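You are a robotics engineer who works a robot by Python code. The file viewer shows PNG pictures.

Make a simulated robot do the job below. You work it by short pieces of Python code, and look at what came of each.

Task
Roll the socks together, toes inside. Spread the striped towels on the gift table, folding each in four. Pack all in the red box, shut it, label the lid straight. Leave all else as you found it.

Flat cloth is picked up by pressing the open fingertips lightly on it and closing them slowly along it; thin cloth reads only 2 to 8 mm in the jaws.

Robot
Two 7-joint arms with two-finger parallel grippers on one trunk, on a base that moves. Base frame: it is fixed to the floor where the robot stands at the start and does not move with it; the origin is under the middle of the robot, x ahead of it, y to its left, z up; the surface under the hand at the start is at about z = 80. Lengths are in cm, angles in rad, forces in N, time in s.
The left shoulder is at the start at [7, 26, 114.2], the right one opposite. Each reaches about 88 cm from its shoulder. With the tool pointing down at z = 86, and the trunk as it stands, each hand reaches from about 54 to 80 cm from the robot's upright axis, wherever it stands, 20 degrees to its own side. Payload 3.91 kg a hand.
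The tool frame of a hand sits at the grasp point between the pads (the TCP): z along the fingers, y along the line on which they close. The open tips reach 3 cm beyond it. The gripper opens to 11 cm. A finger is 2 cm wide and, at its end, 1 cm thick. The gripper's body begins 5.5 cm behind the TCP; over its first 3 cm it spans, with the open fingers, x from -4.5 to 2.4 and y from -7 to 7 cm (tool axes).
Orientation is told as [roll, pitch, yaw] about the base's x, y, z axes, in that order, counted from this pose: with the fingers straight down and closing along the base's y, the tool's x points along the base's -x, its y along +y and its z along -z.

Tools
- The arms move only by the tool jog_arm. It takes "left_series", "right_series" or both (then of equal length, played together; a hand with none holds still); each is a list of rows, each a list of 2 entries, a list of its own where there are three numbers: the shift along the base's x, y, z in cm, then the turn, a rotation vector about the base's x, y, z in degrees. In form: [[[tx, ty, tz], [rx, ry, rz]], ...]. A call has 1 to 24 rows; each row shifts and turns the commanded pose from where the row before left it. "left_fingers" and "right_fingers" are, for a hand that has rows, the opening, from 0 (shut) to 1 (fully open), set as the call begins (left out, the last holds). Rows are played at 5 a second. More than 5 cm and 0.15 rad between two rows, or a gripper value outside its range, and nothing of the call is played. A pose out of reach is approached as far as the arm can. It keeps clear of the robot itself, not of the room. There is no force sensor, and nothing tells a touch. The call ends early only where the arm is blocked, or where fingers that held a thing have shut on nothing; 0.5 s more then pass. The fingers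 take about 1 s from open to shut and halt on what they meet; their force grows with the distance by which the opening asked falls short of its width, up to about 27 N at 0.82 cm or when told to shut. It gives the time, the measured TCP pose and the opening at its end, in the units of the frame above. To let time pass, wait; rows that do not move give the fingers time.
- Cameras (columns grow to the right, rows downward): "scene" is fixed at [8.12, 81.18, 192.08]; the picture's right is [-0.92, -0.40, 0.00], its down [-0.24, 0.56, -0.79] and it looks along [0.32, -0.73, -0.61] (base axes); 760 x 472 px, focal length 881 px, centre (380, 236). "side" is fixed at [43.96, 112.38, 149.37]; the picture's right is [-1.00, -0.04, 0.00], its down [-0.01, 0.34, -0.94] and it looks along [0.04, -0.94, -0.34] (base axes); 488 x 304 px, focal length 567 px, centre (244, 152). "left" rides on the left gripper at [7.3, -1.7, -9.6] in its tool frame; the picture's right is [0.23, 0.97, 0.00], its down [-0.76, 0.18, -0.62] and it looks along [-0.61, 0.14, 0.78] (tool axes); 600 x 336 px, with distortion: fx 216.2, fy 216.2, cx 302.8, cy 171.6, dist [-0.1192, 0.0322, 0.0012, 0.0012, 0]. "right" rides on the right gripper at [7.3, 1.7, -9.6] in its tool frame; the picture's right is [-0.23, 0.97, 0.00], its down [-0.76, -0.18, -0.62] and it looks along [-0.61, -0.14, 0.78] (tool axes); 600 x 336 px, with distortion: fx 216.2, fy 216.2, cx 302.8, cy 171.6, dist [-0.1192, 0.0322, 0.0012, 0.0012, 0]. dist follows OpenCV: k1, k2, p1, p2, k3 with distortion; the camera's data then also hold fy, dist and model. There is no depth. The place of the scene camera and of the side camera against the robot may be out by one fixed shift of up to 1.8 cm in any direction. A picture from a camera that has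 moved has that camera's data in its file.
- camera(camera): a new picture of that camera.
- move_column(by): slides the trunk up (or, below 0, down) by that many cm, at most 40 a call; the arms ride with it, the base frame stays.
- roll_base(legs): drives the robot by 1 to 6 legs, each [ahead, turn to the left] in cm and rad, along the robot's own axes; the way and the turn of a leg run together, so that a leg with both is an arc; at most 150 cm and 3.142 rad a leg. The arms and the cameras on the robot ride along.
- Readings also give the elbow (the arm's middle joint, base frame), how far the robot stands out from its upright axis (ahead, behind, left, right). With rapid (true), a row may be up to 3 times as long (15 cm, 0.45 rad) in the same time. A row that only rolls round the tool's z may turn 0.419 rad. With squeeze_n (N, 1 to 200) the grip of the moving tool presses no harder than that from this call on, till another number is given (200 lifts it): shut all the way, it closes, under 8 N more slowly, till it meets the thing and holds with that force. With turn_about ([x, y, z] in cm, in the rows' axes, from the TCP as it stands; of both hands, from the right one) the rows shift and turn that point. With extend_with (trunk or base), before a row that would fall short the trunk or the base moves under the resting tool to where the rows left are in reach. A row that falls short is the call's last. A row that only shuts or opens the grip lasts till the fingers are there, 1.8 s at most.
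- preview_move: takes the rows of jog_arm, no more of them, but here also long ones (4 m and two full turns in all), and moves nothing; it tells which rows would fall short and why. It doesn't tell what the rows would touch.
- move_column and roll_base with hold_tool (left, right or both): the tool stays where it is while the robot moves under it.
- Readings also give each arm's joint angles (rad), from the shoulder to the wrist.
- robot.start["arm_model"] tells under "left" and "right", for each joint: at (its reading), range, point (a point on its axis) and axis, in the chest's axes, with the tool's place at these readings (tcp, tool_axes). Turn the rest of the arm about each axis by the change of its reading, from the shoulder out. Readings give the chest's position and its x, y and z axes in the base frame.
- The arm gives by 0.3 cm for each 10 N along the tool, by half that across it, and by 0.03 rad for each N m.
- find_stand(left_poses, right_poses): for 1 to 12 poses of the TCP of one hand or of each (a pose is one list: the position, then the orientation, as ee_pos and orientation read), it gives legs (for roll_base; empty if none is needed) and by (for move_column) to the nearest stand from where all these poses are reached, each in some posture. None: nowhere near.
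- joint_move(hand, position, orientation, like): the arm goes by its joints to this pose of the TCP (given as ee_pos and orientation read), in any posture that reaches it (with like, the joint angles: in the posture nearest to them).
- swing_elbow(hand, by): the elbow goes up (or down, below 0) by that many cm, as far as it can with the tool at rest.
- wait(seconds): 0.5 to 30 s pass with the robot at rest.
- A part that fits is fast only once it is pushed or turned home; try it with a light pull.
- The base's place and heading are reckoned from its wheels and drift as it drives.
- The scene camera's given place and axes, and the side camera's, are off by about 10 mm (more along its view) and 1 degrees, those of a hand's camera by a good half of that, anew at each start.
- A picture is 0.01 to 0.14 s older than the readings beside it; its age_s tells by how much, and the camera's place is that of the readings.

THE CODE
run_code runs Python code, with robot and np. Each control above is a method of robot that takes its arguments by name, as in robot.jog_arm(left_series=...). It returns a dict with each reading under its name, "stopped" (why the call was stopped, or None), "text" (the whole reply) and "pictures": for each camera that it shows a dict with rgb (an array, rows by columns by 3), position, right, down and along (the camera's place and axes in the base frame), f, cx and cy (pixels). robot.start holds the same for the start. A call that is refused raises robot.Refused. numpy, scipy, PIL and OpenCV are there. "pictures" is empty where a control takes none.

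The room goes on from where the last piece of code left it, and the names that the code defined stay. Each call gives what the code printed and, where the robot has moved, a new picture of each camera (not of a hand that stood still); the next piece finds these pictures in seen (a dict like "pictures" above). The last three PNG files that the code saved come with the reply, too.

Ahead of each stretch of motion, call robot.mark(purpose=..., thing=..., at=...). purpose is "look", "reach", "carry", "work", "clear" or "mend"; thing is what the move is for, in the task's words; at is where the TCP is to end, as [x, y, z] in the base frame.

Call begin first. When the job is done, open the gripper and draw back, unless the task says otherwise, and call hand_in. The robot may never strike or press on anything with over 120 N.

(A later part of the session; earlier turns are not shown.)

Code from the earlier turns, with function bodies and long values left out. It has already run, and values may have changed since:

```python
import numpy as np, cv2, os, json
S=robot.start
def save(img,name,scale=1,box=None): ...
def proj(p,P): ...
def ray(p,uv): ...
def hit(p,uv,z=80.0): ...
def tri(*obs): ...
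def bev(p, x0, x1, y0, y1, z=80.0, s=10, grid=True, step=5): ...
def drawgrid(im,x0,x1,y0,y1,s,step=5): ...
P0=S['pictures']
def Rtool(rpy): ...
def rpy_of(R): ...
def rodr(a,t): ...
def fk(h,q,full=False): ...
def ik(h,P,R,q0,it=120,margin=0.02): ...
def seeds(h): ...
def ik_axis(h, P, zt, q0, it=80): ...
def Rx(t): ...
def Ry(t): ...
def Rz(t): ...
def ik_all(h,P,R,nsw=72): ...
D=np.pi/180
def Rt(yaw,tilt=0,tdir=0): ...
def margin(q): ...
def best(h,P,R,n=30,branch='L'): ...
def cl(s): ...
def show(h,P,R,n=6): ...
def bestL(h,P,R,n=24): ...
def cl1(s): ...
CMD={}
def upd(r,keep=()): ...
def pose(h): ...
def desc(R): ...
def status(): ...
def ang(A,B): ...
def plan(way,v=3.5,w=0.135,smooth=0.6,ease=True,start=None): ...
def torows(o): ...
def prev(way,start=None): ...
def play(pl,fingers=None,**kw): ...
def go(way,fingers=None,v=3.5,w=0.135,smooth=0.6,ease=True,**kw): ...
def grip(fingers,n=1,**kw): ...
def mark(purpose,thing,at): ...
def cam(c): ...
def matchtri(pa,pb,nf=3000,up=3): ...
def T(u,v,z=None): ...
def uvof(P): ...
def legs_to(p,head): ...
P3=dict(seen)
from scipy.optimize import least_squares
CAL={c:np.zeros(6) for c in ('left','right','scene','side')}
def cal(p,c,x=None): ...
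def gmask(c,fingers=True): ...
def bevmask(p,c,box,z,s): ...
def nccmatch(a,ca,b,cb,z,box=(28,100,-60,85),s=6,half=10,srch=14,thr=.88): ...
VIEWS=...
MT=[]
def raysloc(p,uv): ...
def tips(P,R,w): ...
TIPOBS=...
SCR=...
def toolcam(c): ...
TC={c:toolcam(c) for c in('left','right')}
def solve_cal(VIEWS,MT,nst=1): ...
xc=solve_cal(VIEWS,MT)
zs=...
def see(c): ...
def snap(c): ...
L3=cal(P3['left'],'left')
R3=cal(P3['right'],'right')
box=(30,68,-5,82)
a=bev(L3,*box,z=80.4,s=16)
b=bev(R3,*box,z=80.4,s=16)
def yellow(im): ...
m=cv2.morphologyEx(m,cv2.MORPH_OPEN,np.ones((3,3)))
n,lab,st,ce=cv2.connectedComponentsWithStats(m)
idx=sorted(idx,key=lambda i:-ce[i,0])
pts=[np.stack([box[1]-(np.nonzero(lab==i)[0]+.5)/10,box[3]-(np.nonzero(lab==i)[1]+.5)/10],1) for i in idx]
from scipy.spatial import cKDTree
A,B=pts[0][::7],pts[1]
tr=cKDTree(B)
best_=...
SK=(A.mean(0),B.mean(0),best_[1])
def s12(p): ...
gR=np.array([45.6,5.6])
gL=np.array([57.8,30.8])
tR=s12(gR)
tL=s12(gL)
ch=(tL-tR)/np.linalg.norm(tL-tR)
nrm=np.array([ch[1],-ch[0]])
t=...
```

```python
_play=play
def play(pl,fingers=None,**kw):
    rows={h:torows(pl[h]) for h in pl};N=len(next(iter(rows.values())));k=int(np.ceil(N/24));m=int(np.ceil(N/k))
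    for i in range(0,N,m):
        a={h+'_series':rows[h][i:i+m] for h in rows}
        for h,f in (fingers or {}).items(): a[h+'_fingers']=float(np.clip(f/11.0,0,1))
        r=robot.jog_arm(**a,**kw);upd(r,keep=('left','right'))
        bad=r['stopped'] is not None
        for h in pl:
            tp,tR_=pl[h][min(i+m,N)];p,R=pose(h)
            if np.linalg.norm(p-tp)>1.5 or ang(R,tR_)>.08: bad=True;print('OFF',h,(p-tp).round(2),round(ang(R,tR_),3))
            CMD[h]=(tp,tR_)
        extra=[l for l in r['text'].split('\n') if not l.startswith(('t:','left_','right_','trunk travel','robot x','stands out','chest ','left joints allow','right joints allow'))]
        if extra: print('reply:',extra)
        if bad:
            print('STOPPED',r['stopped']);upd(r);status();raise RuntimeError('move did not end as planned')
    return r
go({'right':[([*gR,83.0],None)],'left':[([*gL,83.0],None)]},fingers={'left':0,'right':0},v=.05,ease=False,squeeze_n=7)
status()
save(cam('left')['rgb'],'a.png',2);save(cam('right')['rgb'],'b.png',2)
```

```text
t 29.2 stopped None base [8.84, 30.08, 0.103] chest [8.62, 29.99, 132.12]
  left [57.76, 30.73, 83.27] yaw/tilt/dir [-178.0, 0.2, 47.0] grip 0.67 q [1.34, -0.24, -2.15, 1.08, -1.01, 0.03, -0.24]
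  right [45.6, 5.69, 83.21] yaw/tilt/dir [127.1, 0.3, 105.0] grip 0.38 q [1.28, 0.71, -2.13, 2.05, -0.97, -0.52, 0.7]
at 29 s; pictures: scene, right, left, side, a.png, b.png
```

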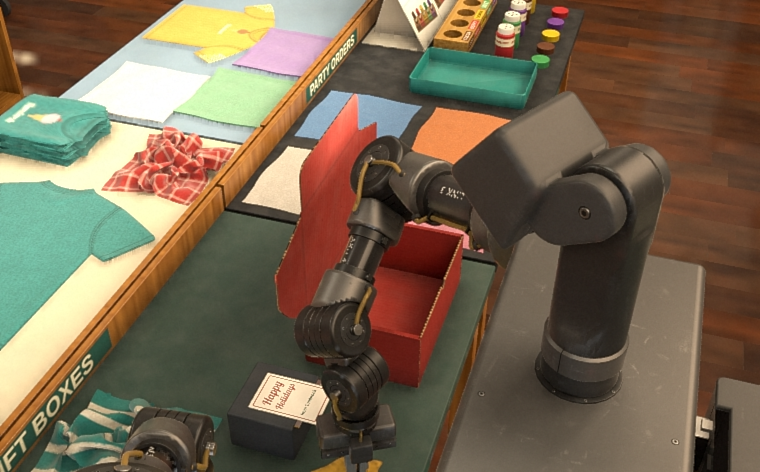

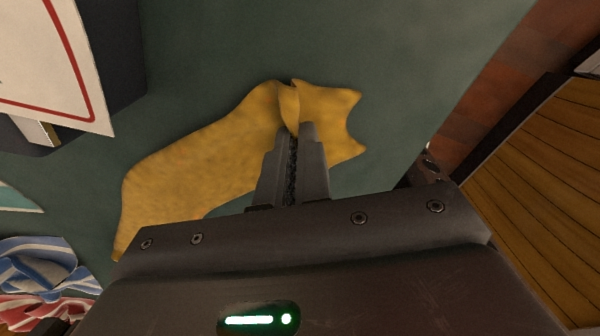

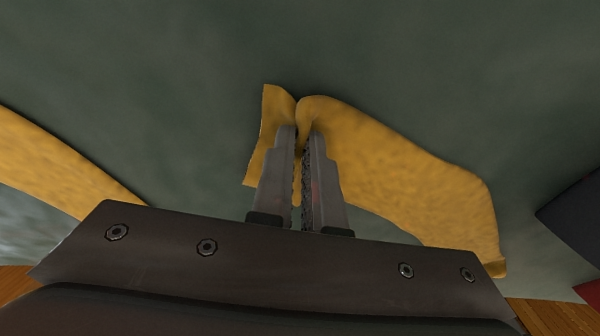

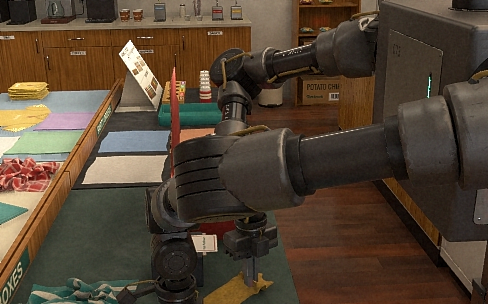

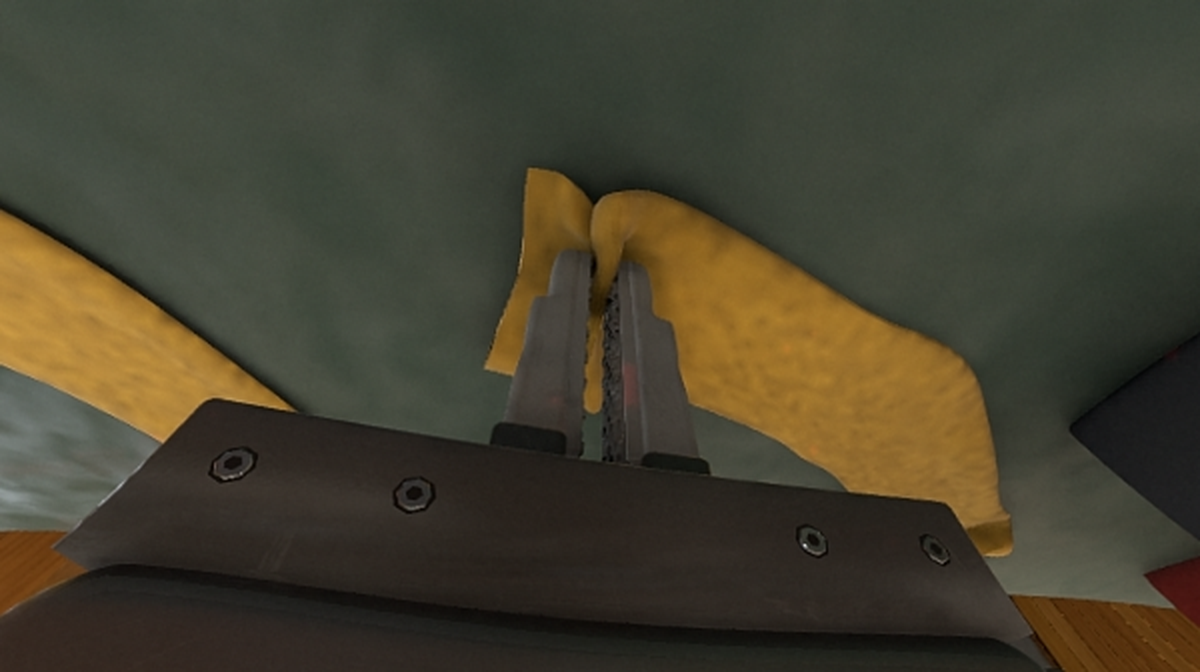

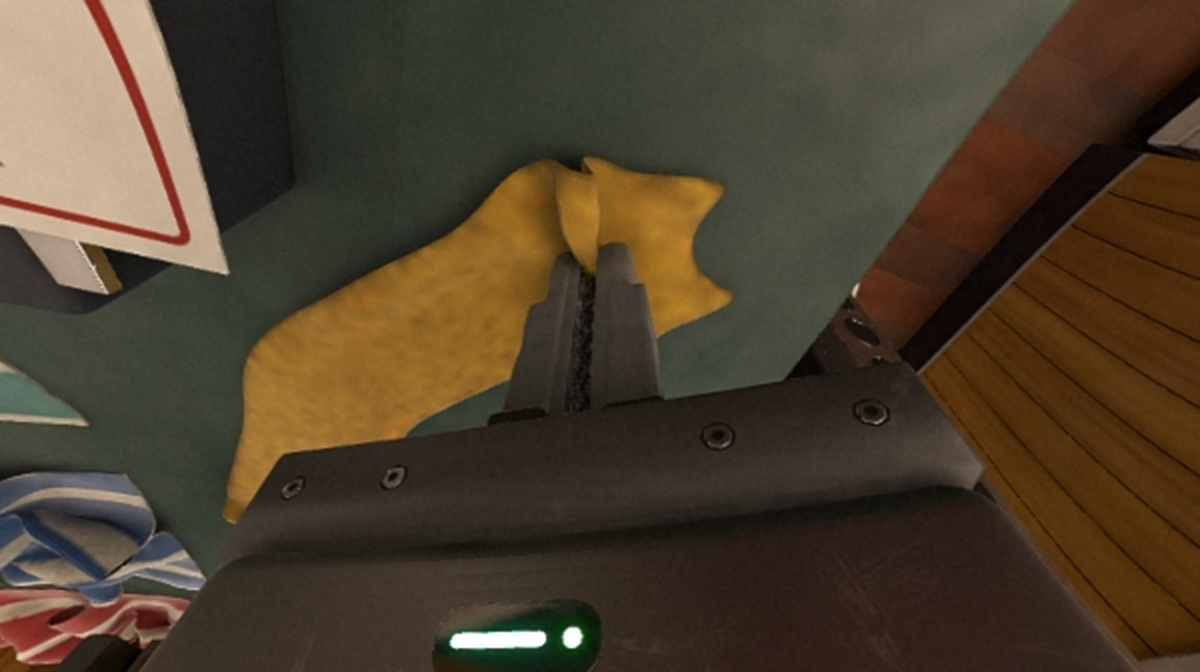

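```python
dv=lambda a:np.array([np.cos(a*D),np.sin(a*D)])
tR2=tR+2.0*dv(45);tL2=tL-2.0*dv(100)
mark('carry','socks',[*tL2,84])
go({'right':[([*(gR+1.2*dv(37)+[-1.5,2]),96],None),([*(tR2+9*nrm),96],Rt(135))],
    'left':[([*(gL-1.2*dv(92)+[-1.5,2]),96],None),([*(tL2+9*nrm),96],Rt(190))]},fingers={'left':0,'right':0},v=3.2,smooth=1.5,squeeze_n=18)
status()
save(cam('left')['rgb'],'a.png',2);save(cam('right')['rgb'],'b.png',2)
```

```text
t 33.4 stopped None base [8.84, 30.08, 0.103] chest [8.72, 29.9, 132.13]
  left [61.79, 65.59, 96.06] yaw/tilt/dir [-170.0, 0.0, 0.0] grip 0.35 q [1.66, 0.56, -2.14, 1.51, -1.06, 0.11, -0.54]
  right [54.28, 42.31, 96.0] yaw/tilt/dir [134.9, 0.1, 45.0] grip 0.35 q [1.57, -0.25, -1.95, 1.35, -1.2, 0.08, 0.93]
at 34 s; pictures: scene, right, left, side, a.png, b.png
```

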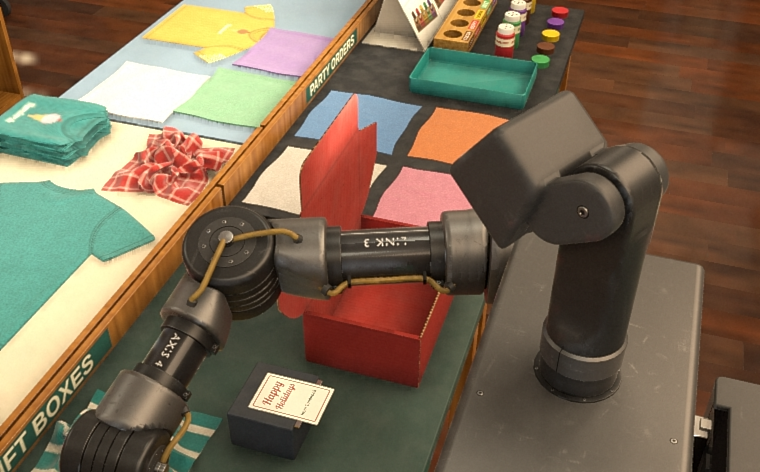

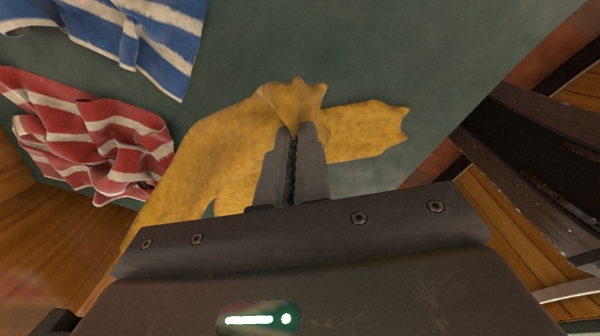

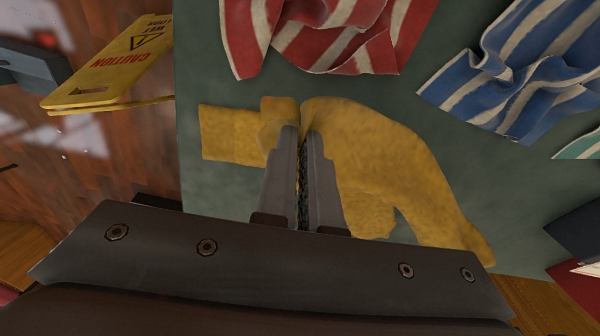

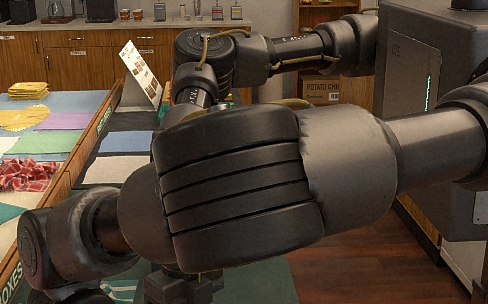

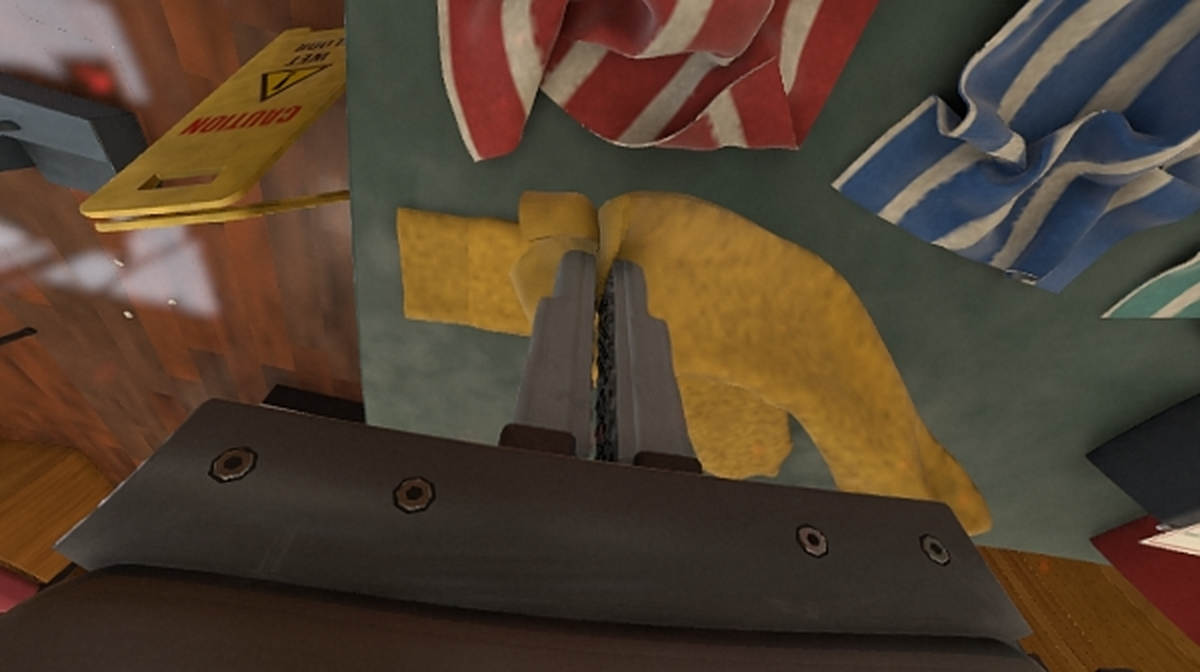

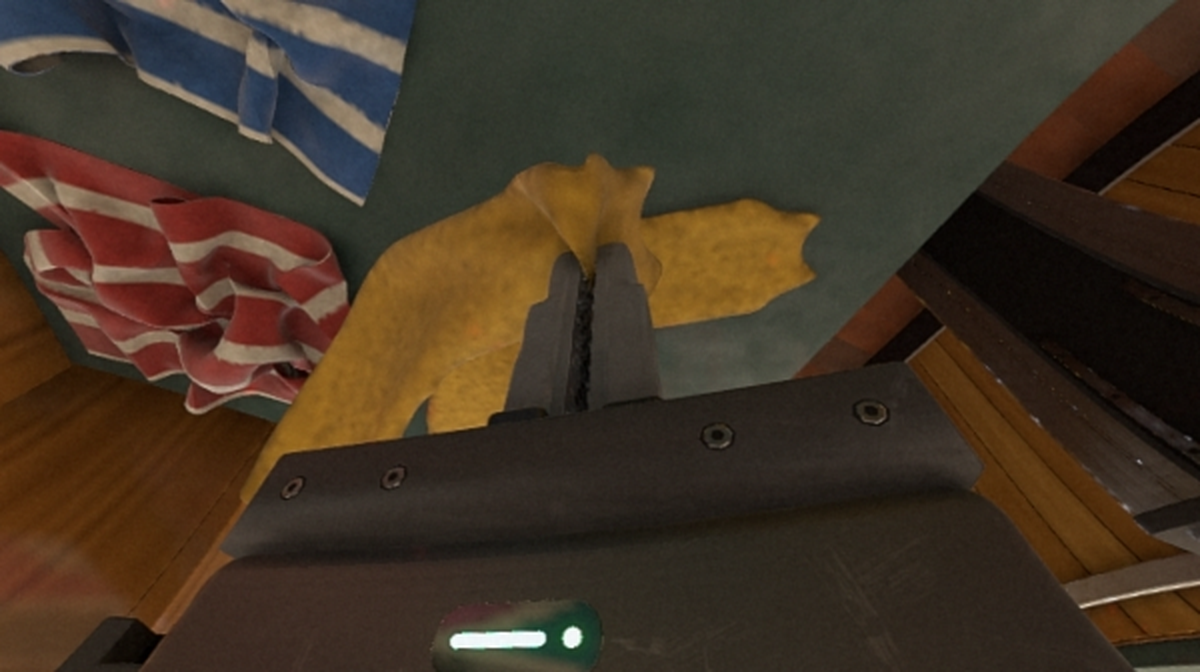

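```python
l,r_=see('left'),see('right')
print('heel',tri((l,(830/2,268/2)),(r_,(385/2,250/2))))
print('ankle',tri((l,(785/2,405/2)),(r_,(432/2,392/2))))
print('toe spikes in right, rays at z=89:',hit(r_,(595/2,155/2),89).round(1),hit(r_,(653/2,167/2),89).round(1))
print('target heel',s12((61.3,13.5)),'ankle',s12((52.6,17.5)))
save(np.vstack([bev(l,35,80,25,85,z=z,s=10) for z in (80.4,88)]),'a.png')
```

```text
heel (array([62.89, 52.1 , 84.01]), array([0.08, 0.08]))
ankle (array([57.33, 54.06, 90.61]), array([0.24, 0.24]))
toe spikes in right, rays at z=89: [55.6 40.1 89. ] [53.5 39.3 89. ]
target heel [58.76558192 53.71198256] ankle [49.59355732 56.46224886]
at 34 s; pictures: a.png
```

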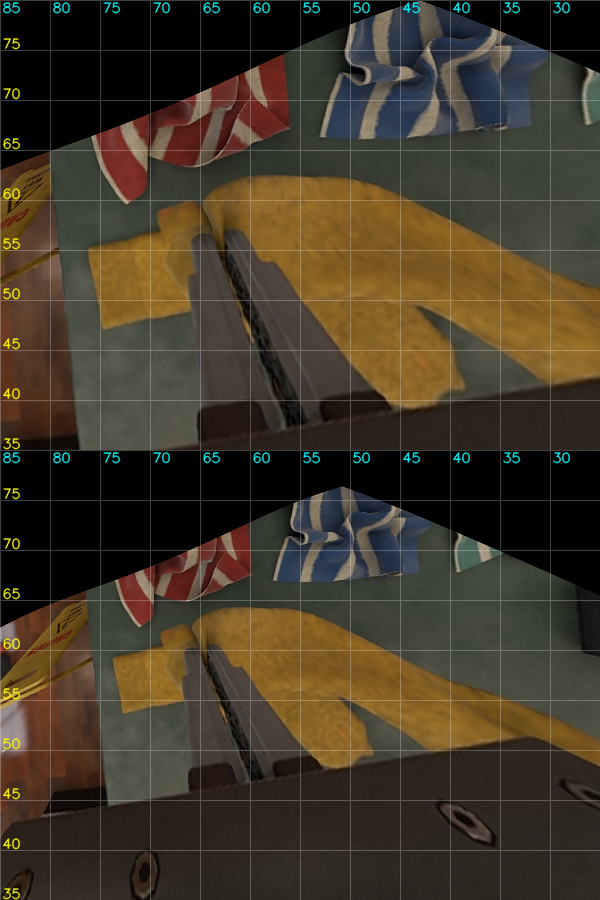

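```python
go({'right':[([*(tR2+5*nrm),93],None),([*(tR+.3*dv(45)+.3*nrm),87.8],None),([*tR2,83.7],None)],
    'left':[([*(tL2+5*nrm),93],None),([*(tL-.3*dv(100)+.3*nrm),87.8],None),([*tL2,83.7],None)]},v=[2.2,1.8,1.5],smooth=.8)
status()
save(cam('left')['rgb'],'a.png',2);save(cam('right')['rgb'],'b.png',2)
```

```text
t 36.7 stopped None base [8.84, 30.08, 0.103] chest [8.71, 30.0, 132.25]
  left [53.22, 68.43, 83.76] yaw/tilt/dir [-170.0, 0.1, -80.0] grip 0.35 q [1.4, 0.69, -2.14, 1.6, -0.9, -0.15, -0.6]
  right [45.76, 45.16, 83.75] yaw/tilt/dir [134.9, 0.1, 45.0] grip 0.35 q [1.23, -0.36, -1.99, 1.21, -1.18, -0.2, 0.91]
at 37 s; pictures: scene, right, left, side, a.png, b.png
```

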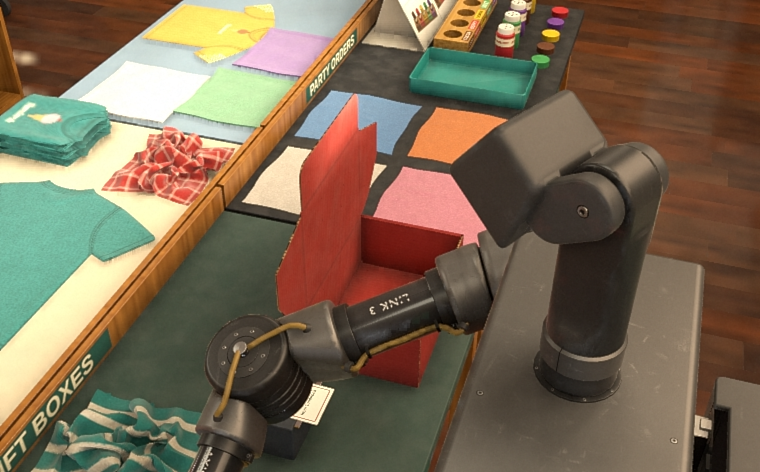

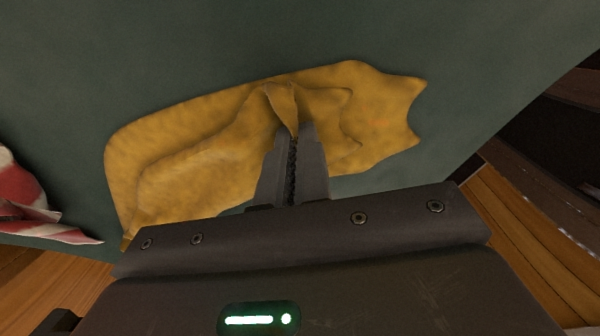

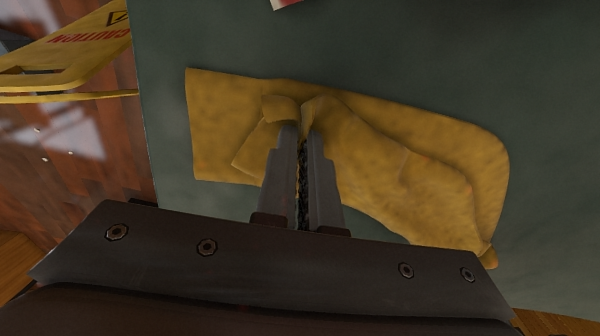

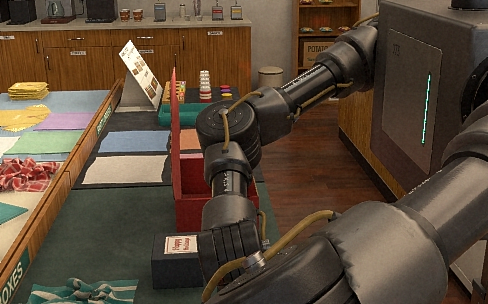

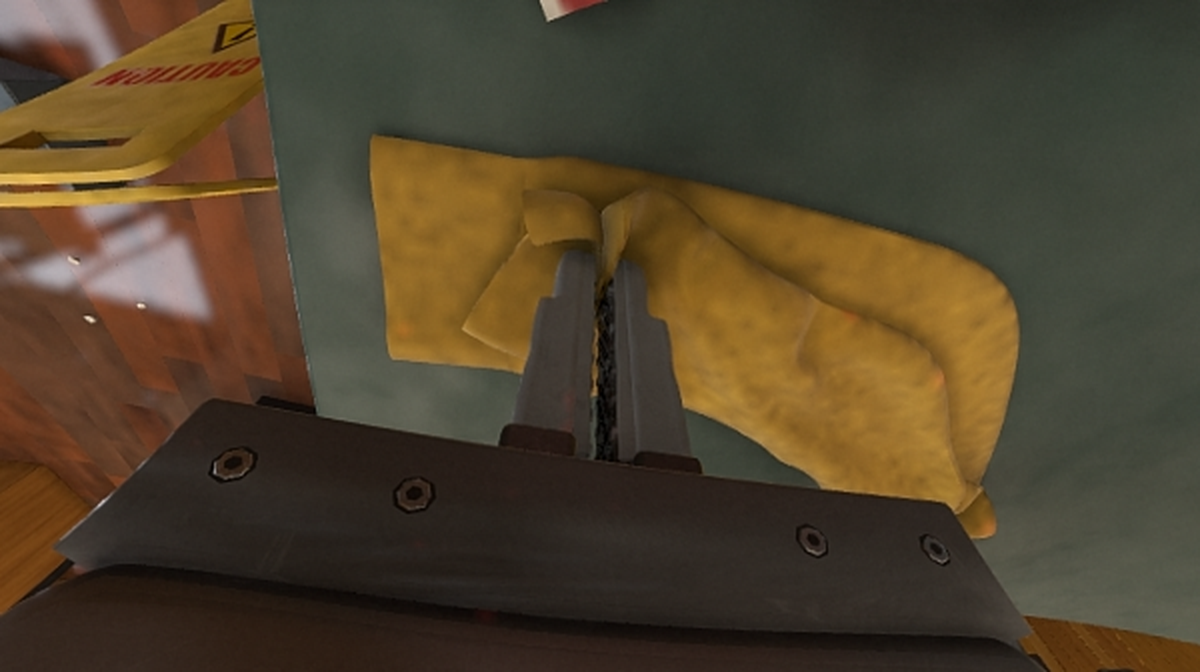

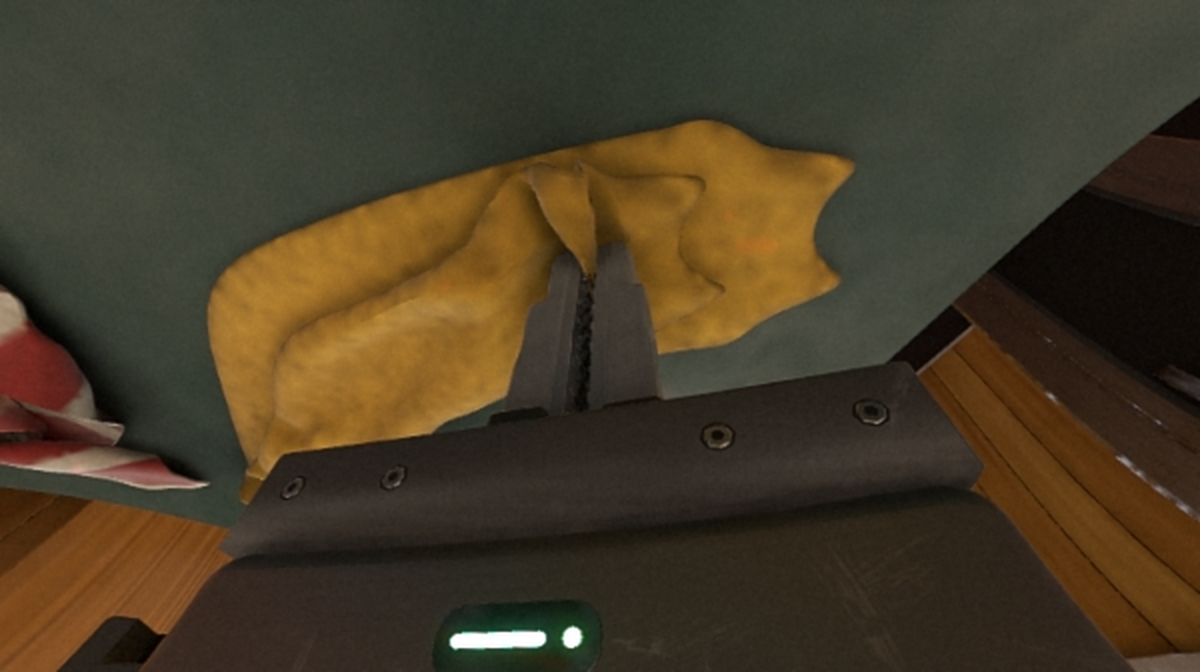

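```python
mark('clear','socks',[*tL,95])
go({'right':[([*(tR-.2*dv(45)),83.55],None)],'left':[([*(tL+.2*dv(100)),83.55],None)]},fingers={'left':5,'right':5},v=.9,smooth=.3)
status()
go({'right':[([*(tR-.4*dv(45)),88],None),([48,24,102],None)],'left':[([*(tL+.4*dv(100)),88],None),([54,56,103],Rt(165))]},v=[2.5,4],smooth=.8)
status()
l,r_=see('left'),see('right')
save(l['rgb'],'a.png',2.5);save(np.vstack([bev(q,30,68,25,82,z=81,s=16) for q in(l,r_)]),'b.png')
```

```text
t 37.9 stopped None base [8.84, 30.08, 0.103] chest [8.71, 30.01, 132.23]
  left [52.82, 70.55, 83.54] yaw/tilt/dir [-170.0, 0.2, -80.0] grip 5.05 q [1.39, 0.73, -2.14, 1.58, -0.88, -0.14, -0.66]
  right [44.16, 43.58, 83.6] yaw/tilt/dir [134.9, 0.1, 45.0] grip 5.05 q [1.22, -0.32, -1.99, 1.32, -1.2, -0.25, 0.98]
t 40.2 stopped None base [8.84, 30.08, 0.103] chest [8.72, 30.01, 132.11]
  left [53.98, 55.99, 103.0] yaw/tilt/dir [165.3, 0.2, 120.0] grip 5.02 q [1.78, 0.51, -2.01, 1.98, -1.2, 0.04, -0.5]
  right [47.99, 24.02, 102.05] yaw/tilt/dir [134.9, 0.3, 71.0] grip 5.05 q [1.74, 0.2, -1.94, 2.19, -1.2, -0.06, 1.26]
at 40 s; pictures: scene, right, left, side, a.png, b.png
```

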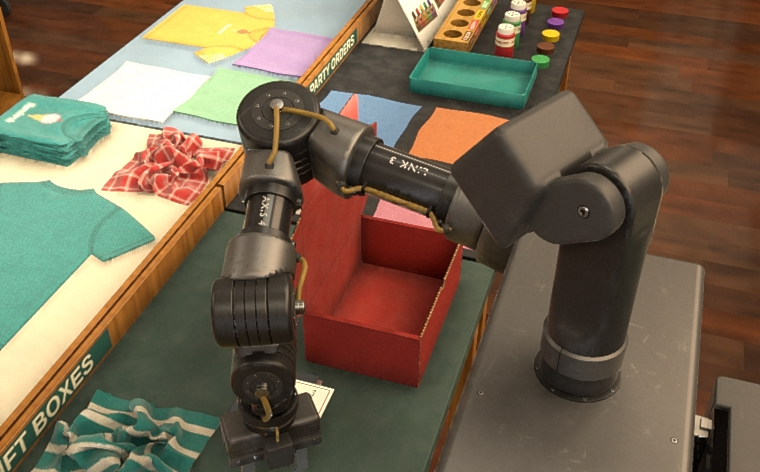

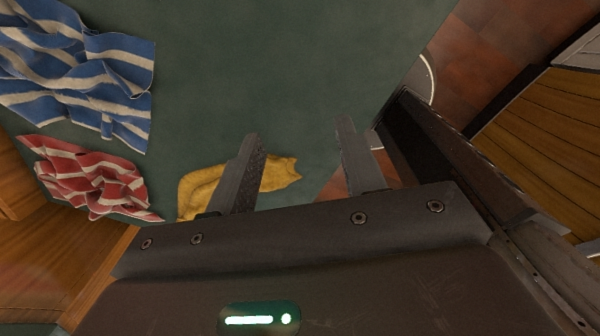

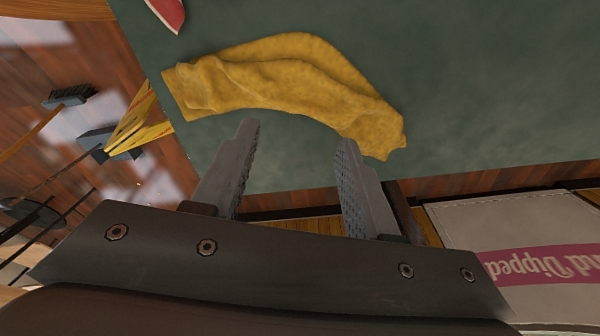

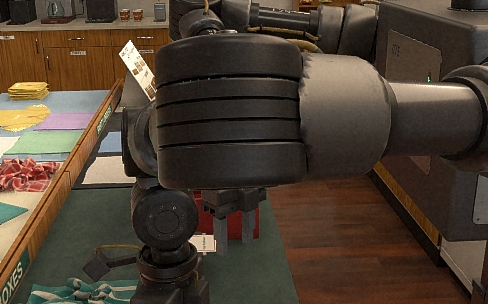

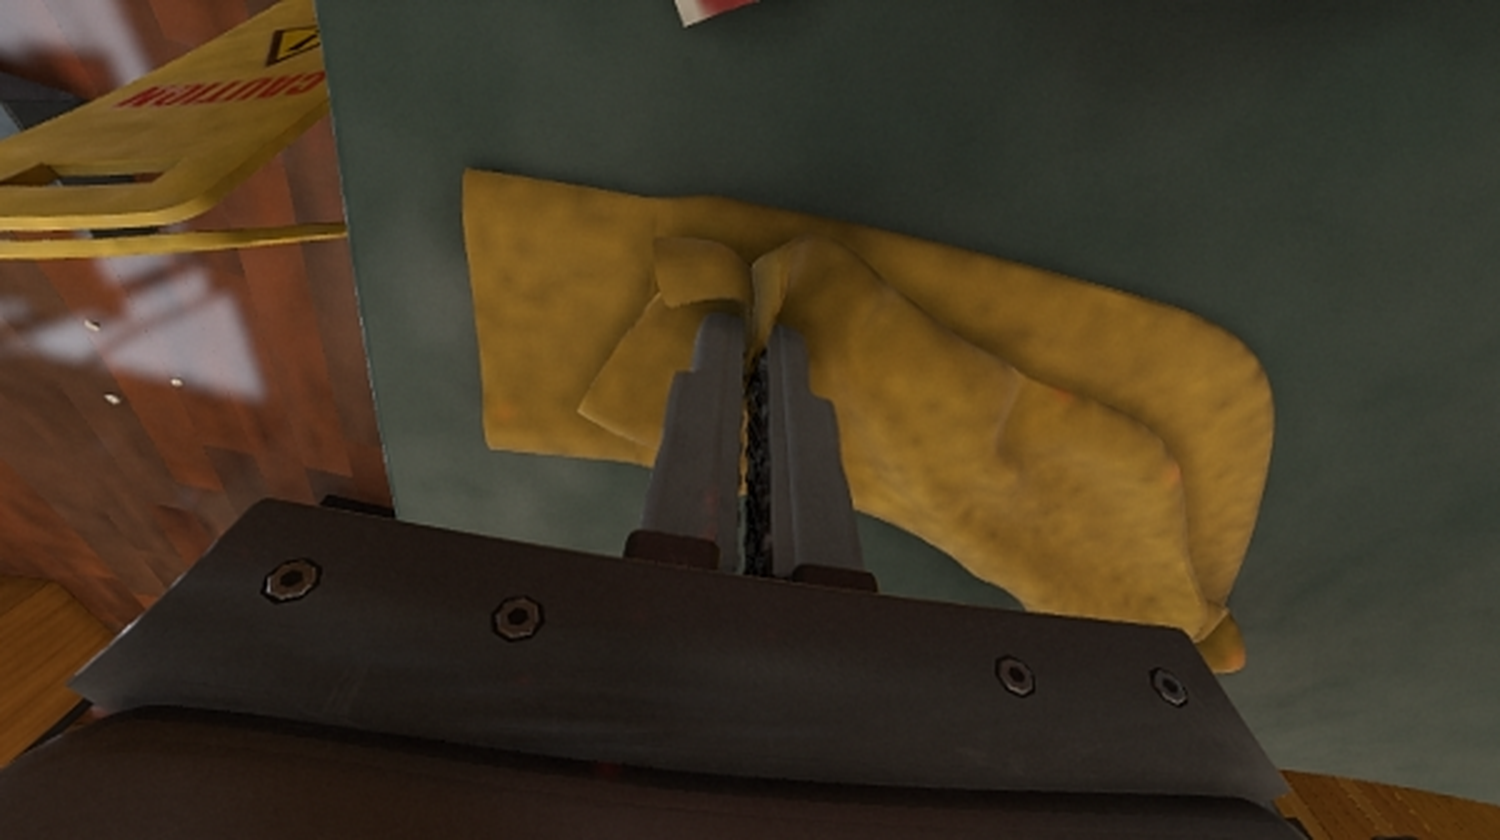

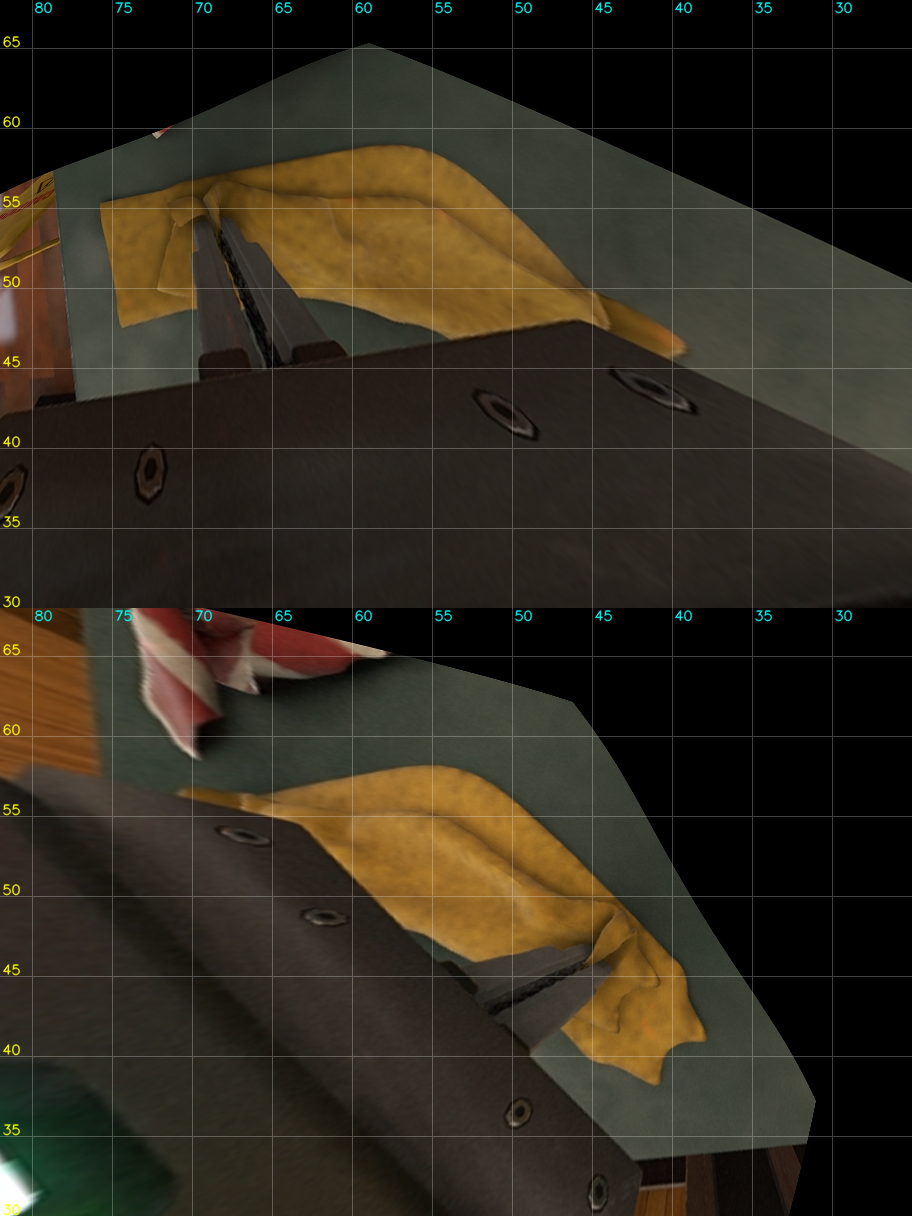

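```python
l,r_=see('left'),see('right')
save(l['rgb'],'a.png',5,(140,10,430,190));save(bev(l,32,64,32,80,z=81,s=26),'b.png')
```

```text
at 40 s; pictures: a.png, b.png
```

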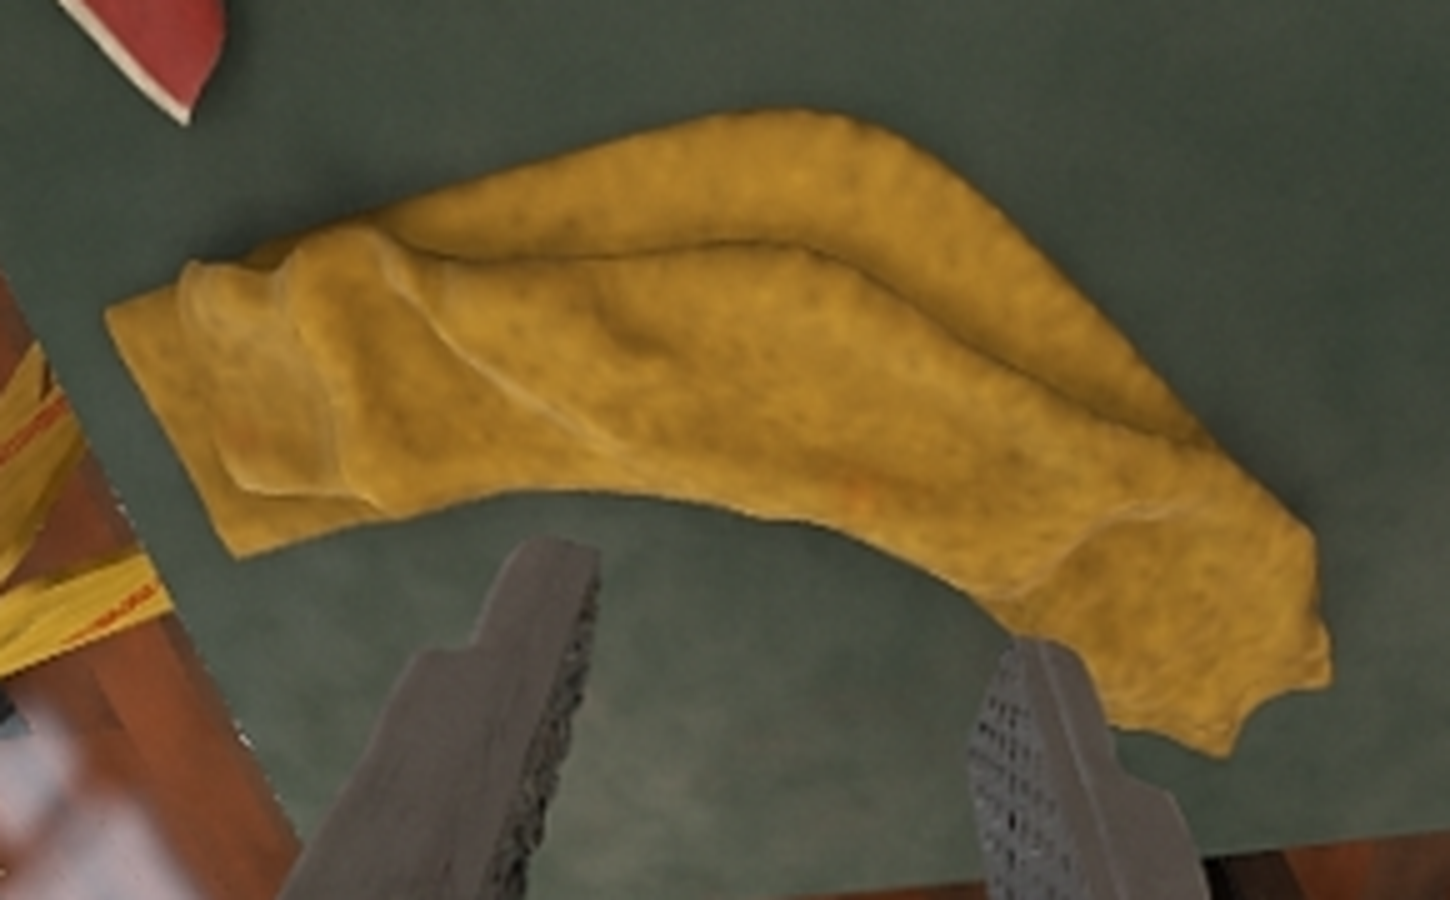

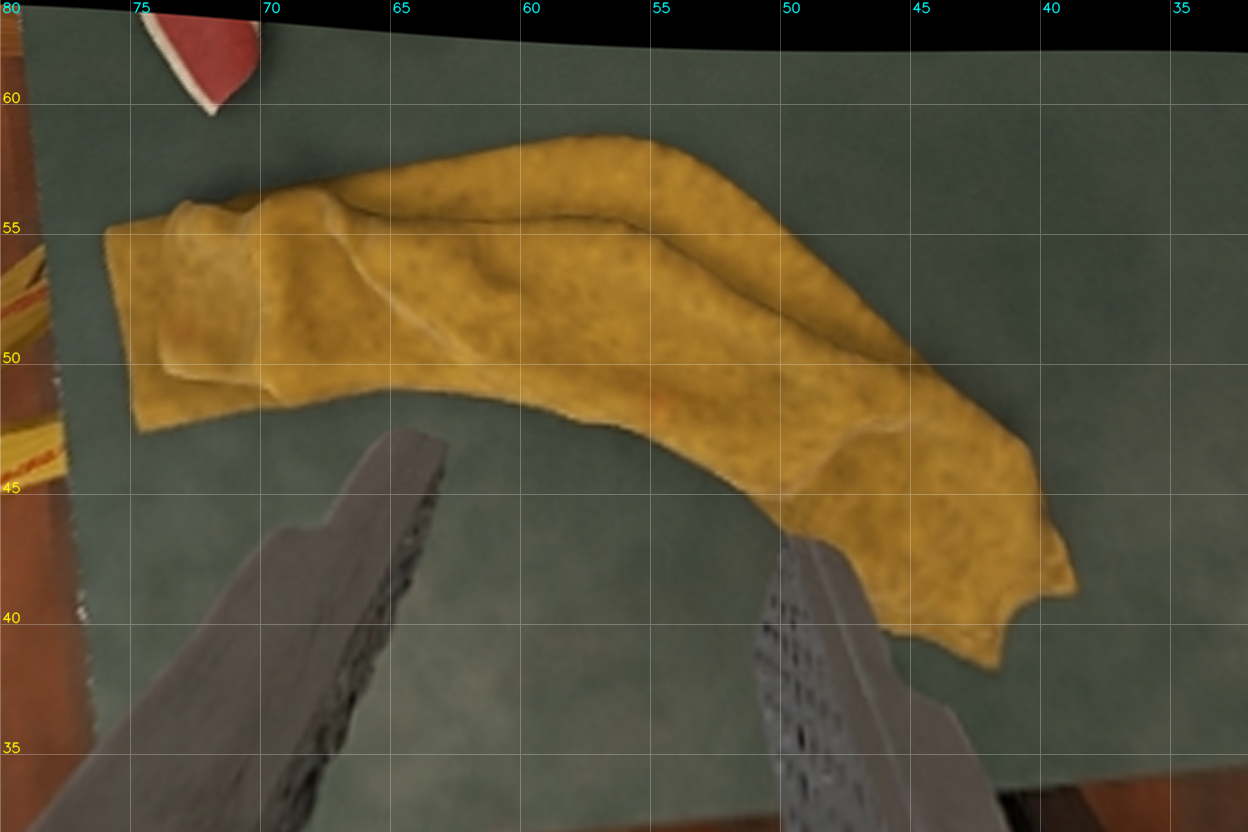

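```python
def tp(tip,R): return (np.array(tip,float)-3*R[:,2],R)
C0=np.array([40.7,41.0]);A0=46
def sp(s,z,lat=0): return [*(C0+s*dv(A0)+lat*dv(A0+90)),z]
Ra=Rt(A0+90,7,A0)
way={'left':[tp(sp(.6,86),Ra),tp(sp(.6,80.2),Ra)],'right':[([52,14,104],Rt(112,10,90)),(None,None)]}
flip=[tp(sp(1.8,83.5),Rt(A0+90,-10,A0)),tp(sp(5,85),Rt(A0+90,-35,A0)),tp(sp(7.5,83),Rt(A0+90,-50,A0))]
t=prev(way);t2=prev({'left':way['left']+flip})
if 'every row' in t:
    mark('reach','socks',way['left'][-1][0])
    go(way,fingers={'left':4.2},v=[4,1.6]);status()
    go({'left':[tp(sp(.6,80.1),Ra)]},fingers={'left':0},v=.05,ease=False,squeeze_n=7.5);status()
    save(cam('left')['rgb'],'a.png',4,(150,20,450,240))
```

```text
preview: every row is in reach
preview: every row is in reach
t 42.9 stopped None base [8.84, 30.08, 0.103] chest [8.67, 29.95, 132.21]
  left [40.83, 41.13, 83.35] yaw/tilt/dir [136.1, 7.0, 46.0] grip 4.12 q [1.32, -0.02, -2.21, 1.93, -1.17, -0.51, -0.47]
  right [51.98, 14.0, 104.01] yaw/tilt/dir [112.0, 10.1, 91.0] grip 5.05 q [1.75, 0.67, -1.93, 2.25, -1.12, -0.05, 1.26]
t 46.5 stopped None base [8.84, 30.08, 0.103] chest [8.69, 29.97, 132.2]
  left [40.86, 41.11, 83.28] yaw/tilt/dir [136.0, 7.4, 47.0] grip 0.61 q [1.31, -0.03, -2.21, 1.92, -1.18, -0.51, -0.46]
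  right [51.97, 13.99, 104.0] yaw/tilt/dir [112.0, 10.0, 90.0] grip 5.05 q [1.75, 0.67, -1.93, 2.25, -1.12, -0.05, 1.26]
at 47 s; pictures: scene, right, left, side, a.png
```

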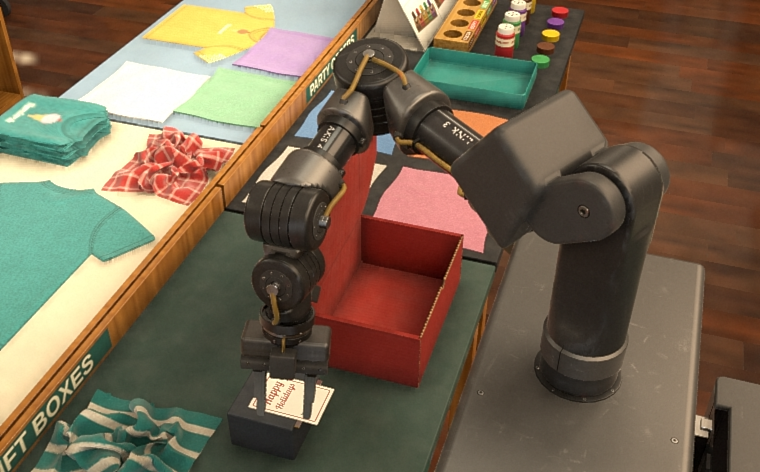

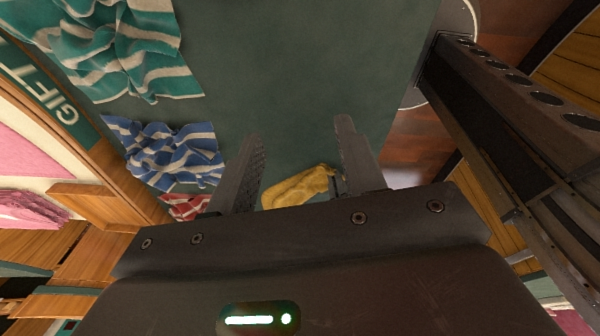

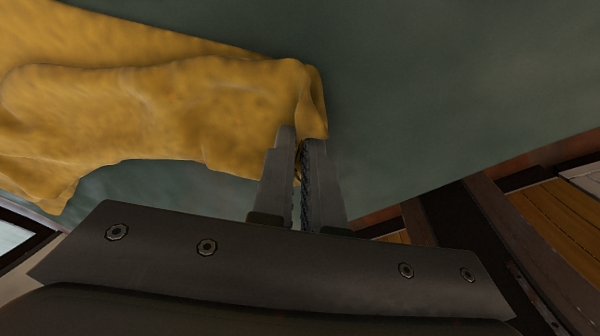

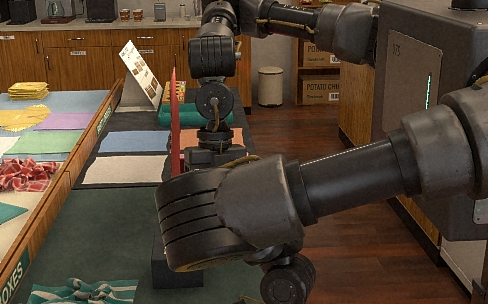

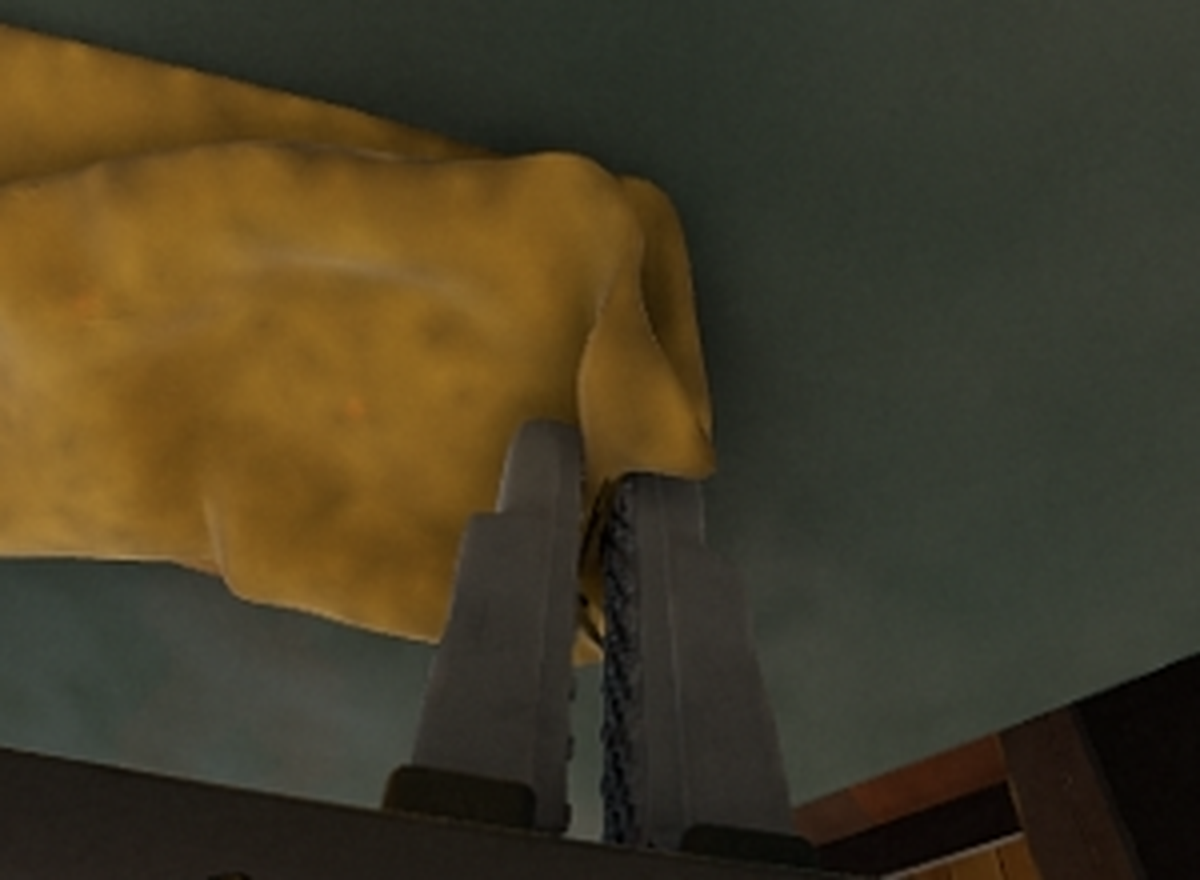

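```python
flip=[tp(sp(1.4,82.6),Rt(A0+90,-8,A0)),tp(sp(3.8,84),Rt(A0+90,-32,A0)),tp(sp(6.5,82.6),Rt(A0+90,-52,A0))]
mark('work','socks',flip[-1][0])
go({'left':flip},fingers={'left':0},v=2.2,squeeze_n=15);status()
save(cam('left')['rgb'],'a.png',4,(150,20,450,240));save(cam('right')['rgb'],'b.png',8,(240,140,380,220))
```

```text
t 48.9 stopped None base [8.84, 30.08, 0.103] chest [8.72, 29.97, 132.2]
  left [46.81, 47.35, 84.39] yaw/tilt/dir [135.8, 51.9, -134.0] grip 0.49 q [1.24, 0.4, -2.09, 1.31, -0.79, 0.76, -1.47]
  right [52.0, 13.99, 104.01] yaw/tilt/dir [112.0, 10.0, 90.0] grip 5.05 q [1.75, 0.67, -1.93, 2.25, -1.12, -0.05, 1.26]
at 49 s; pictures: scene, left, side, a.png, b.png
```

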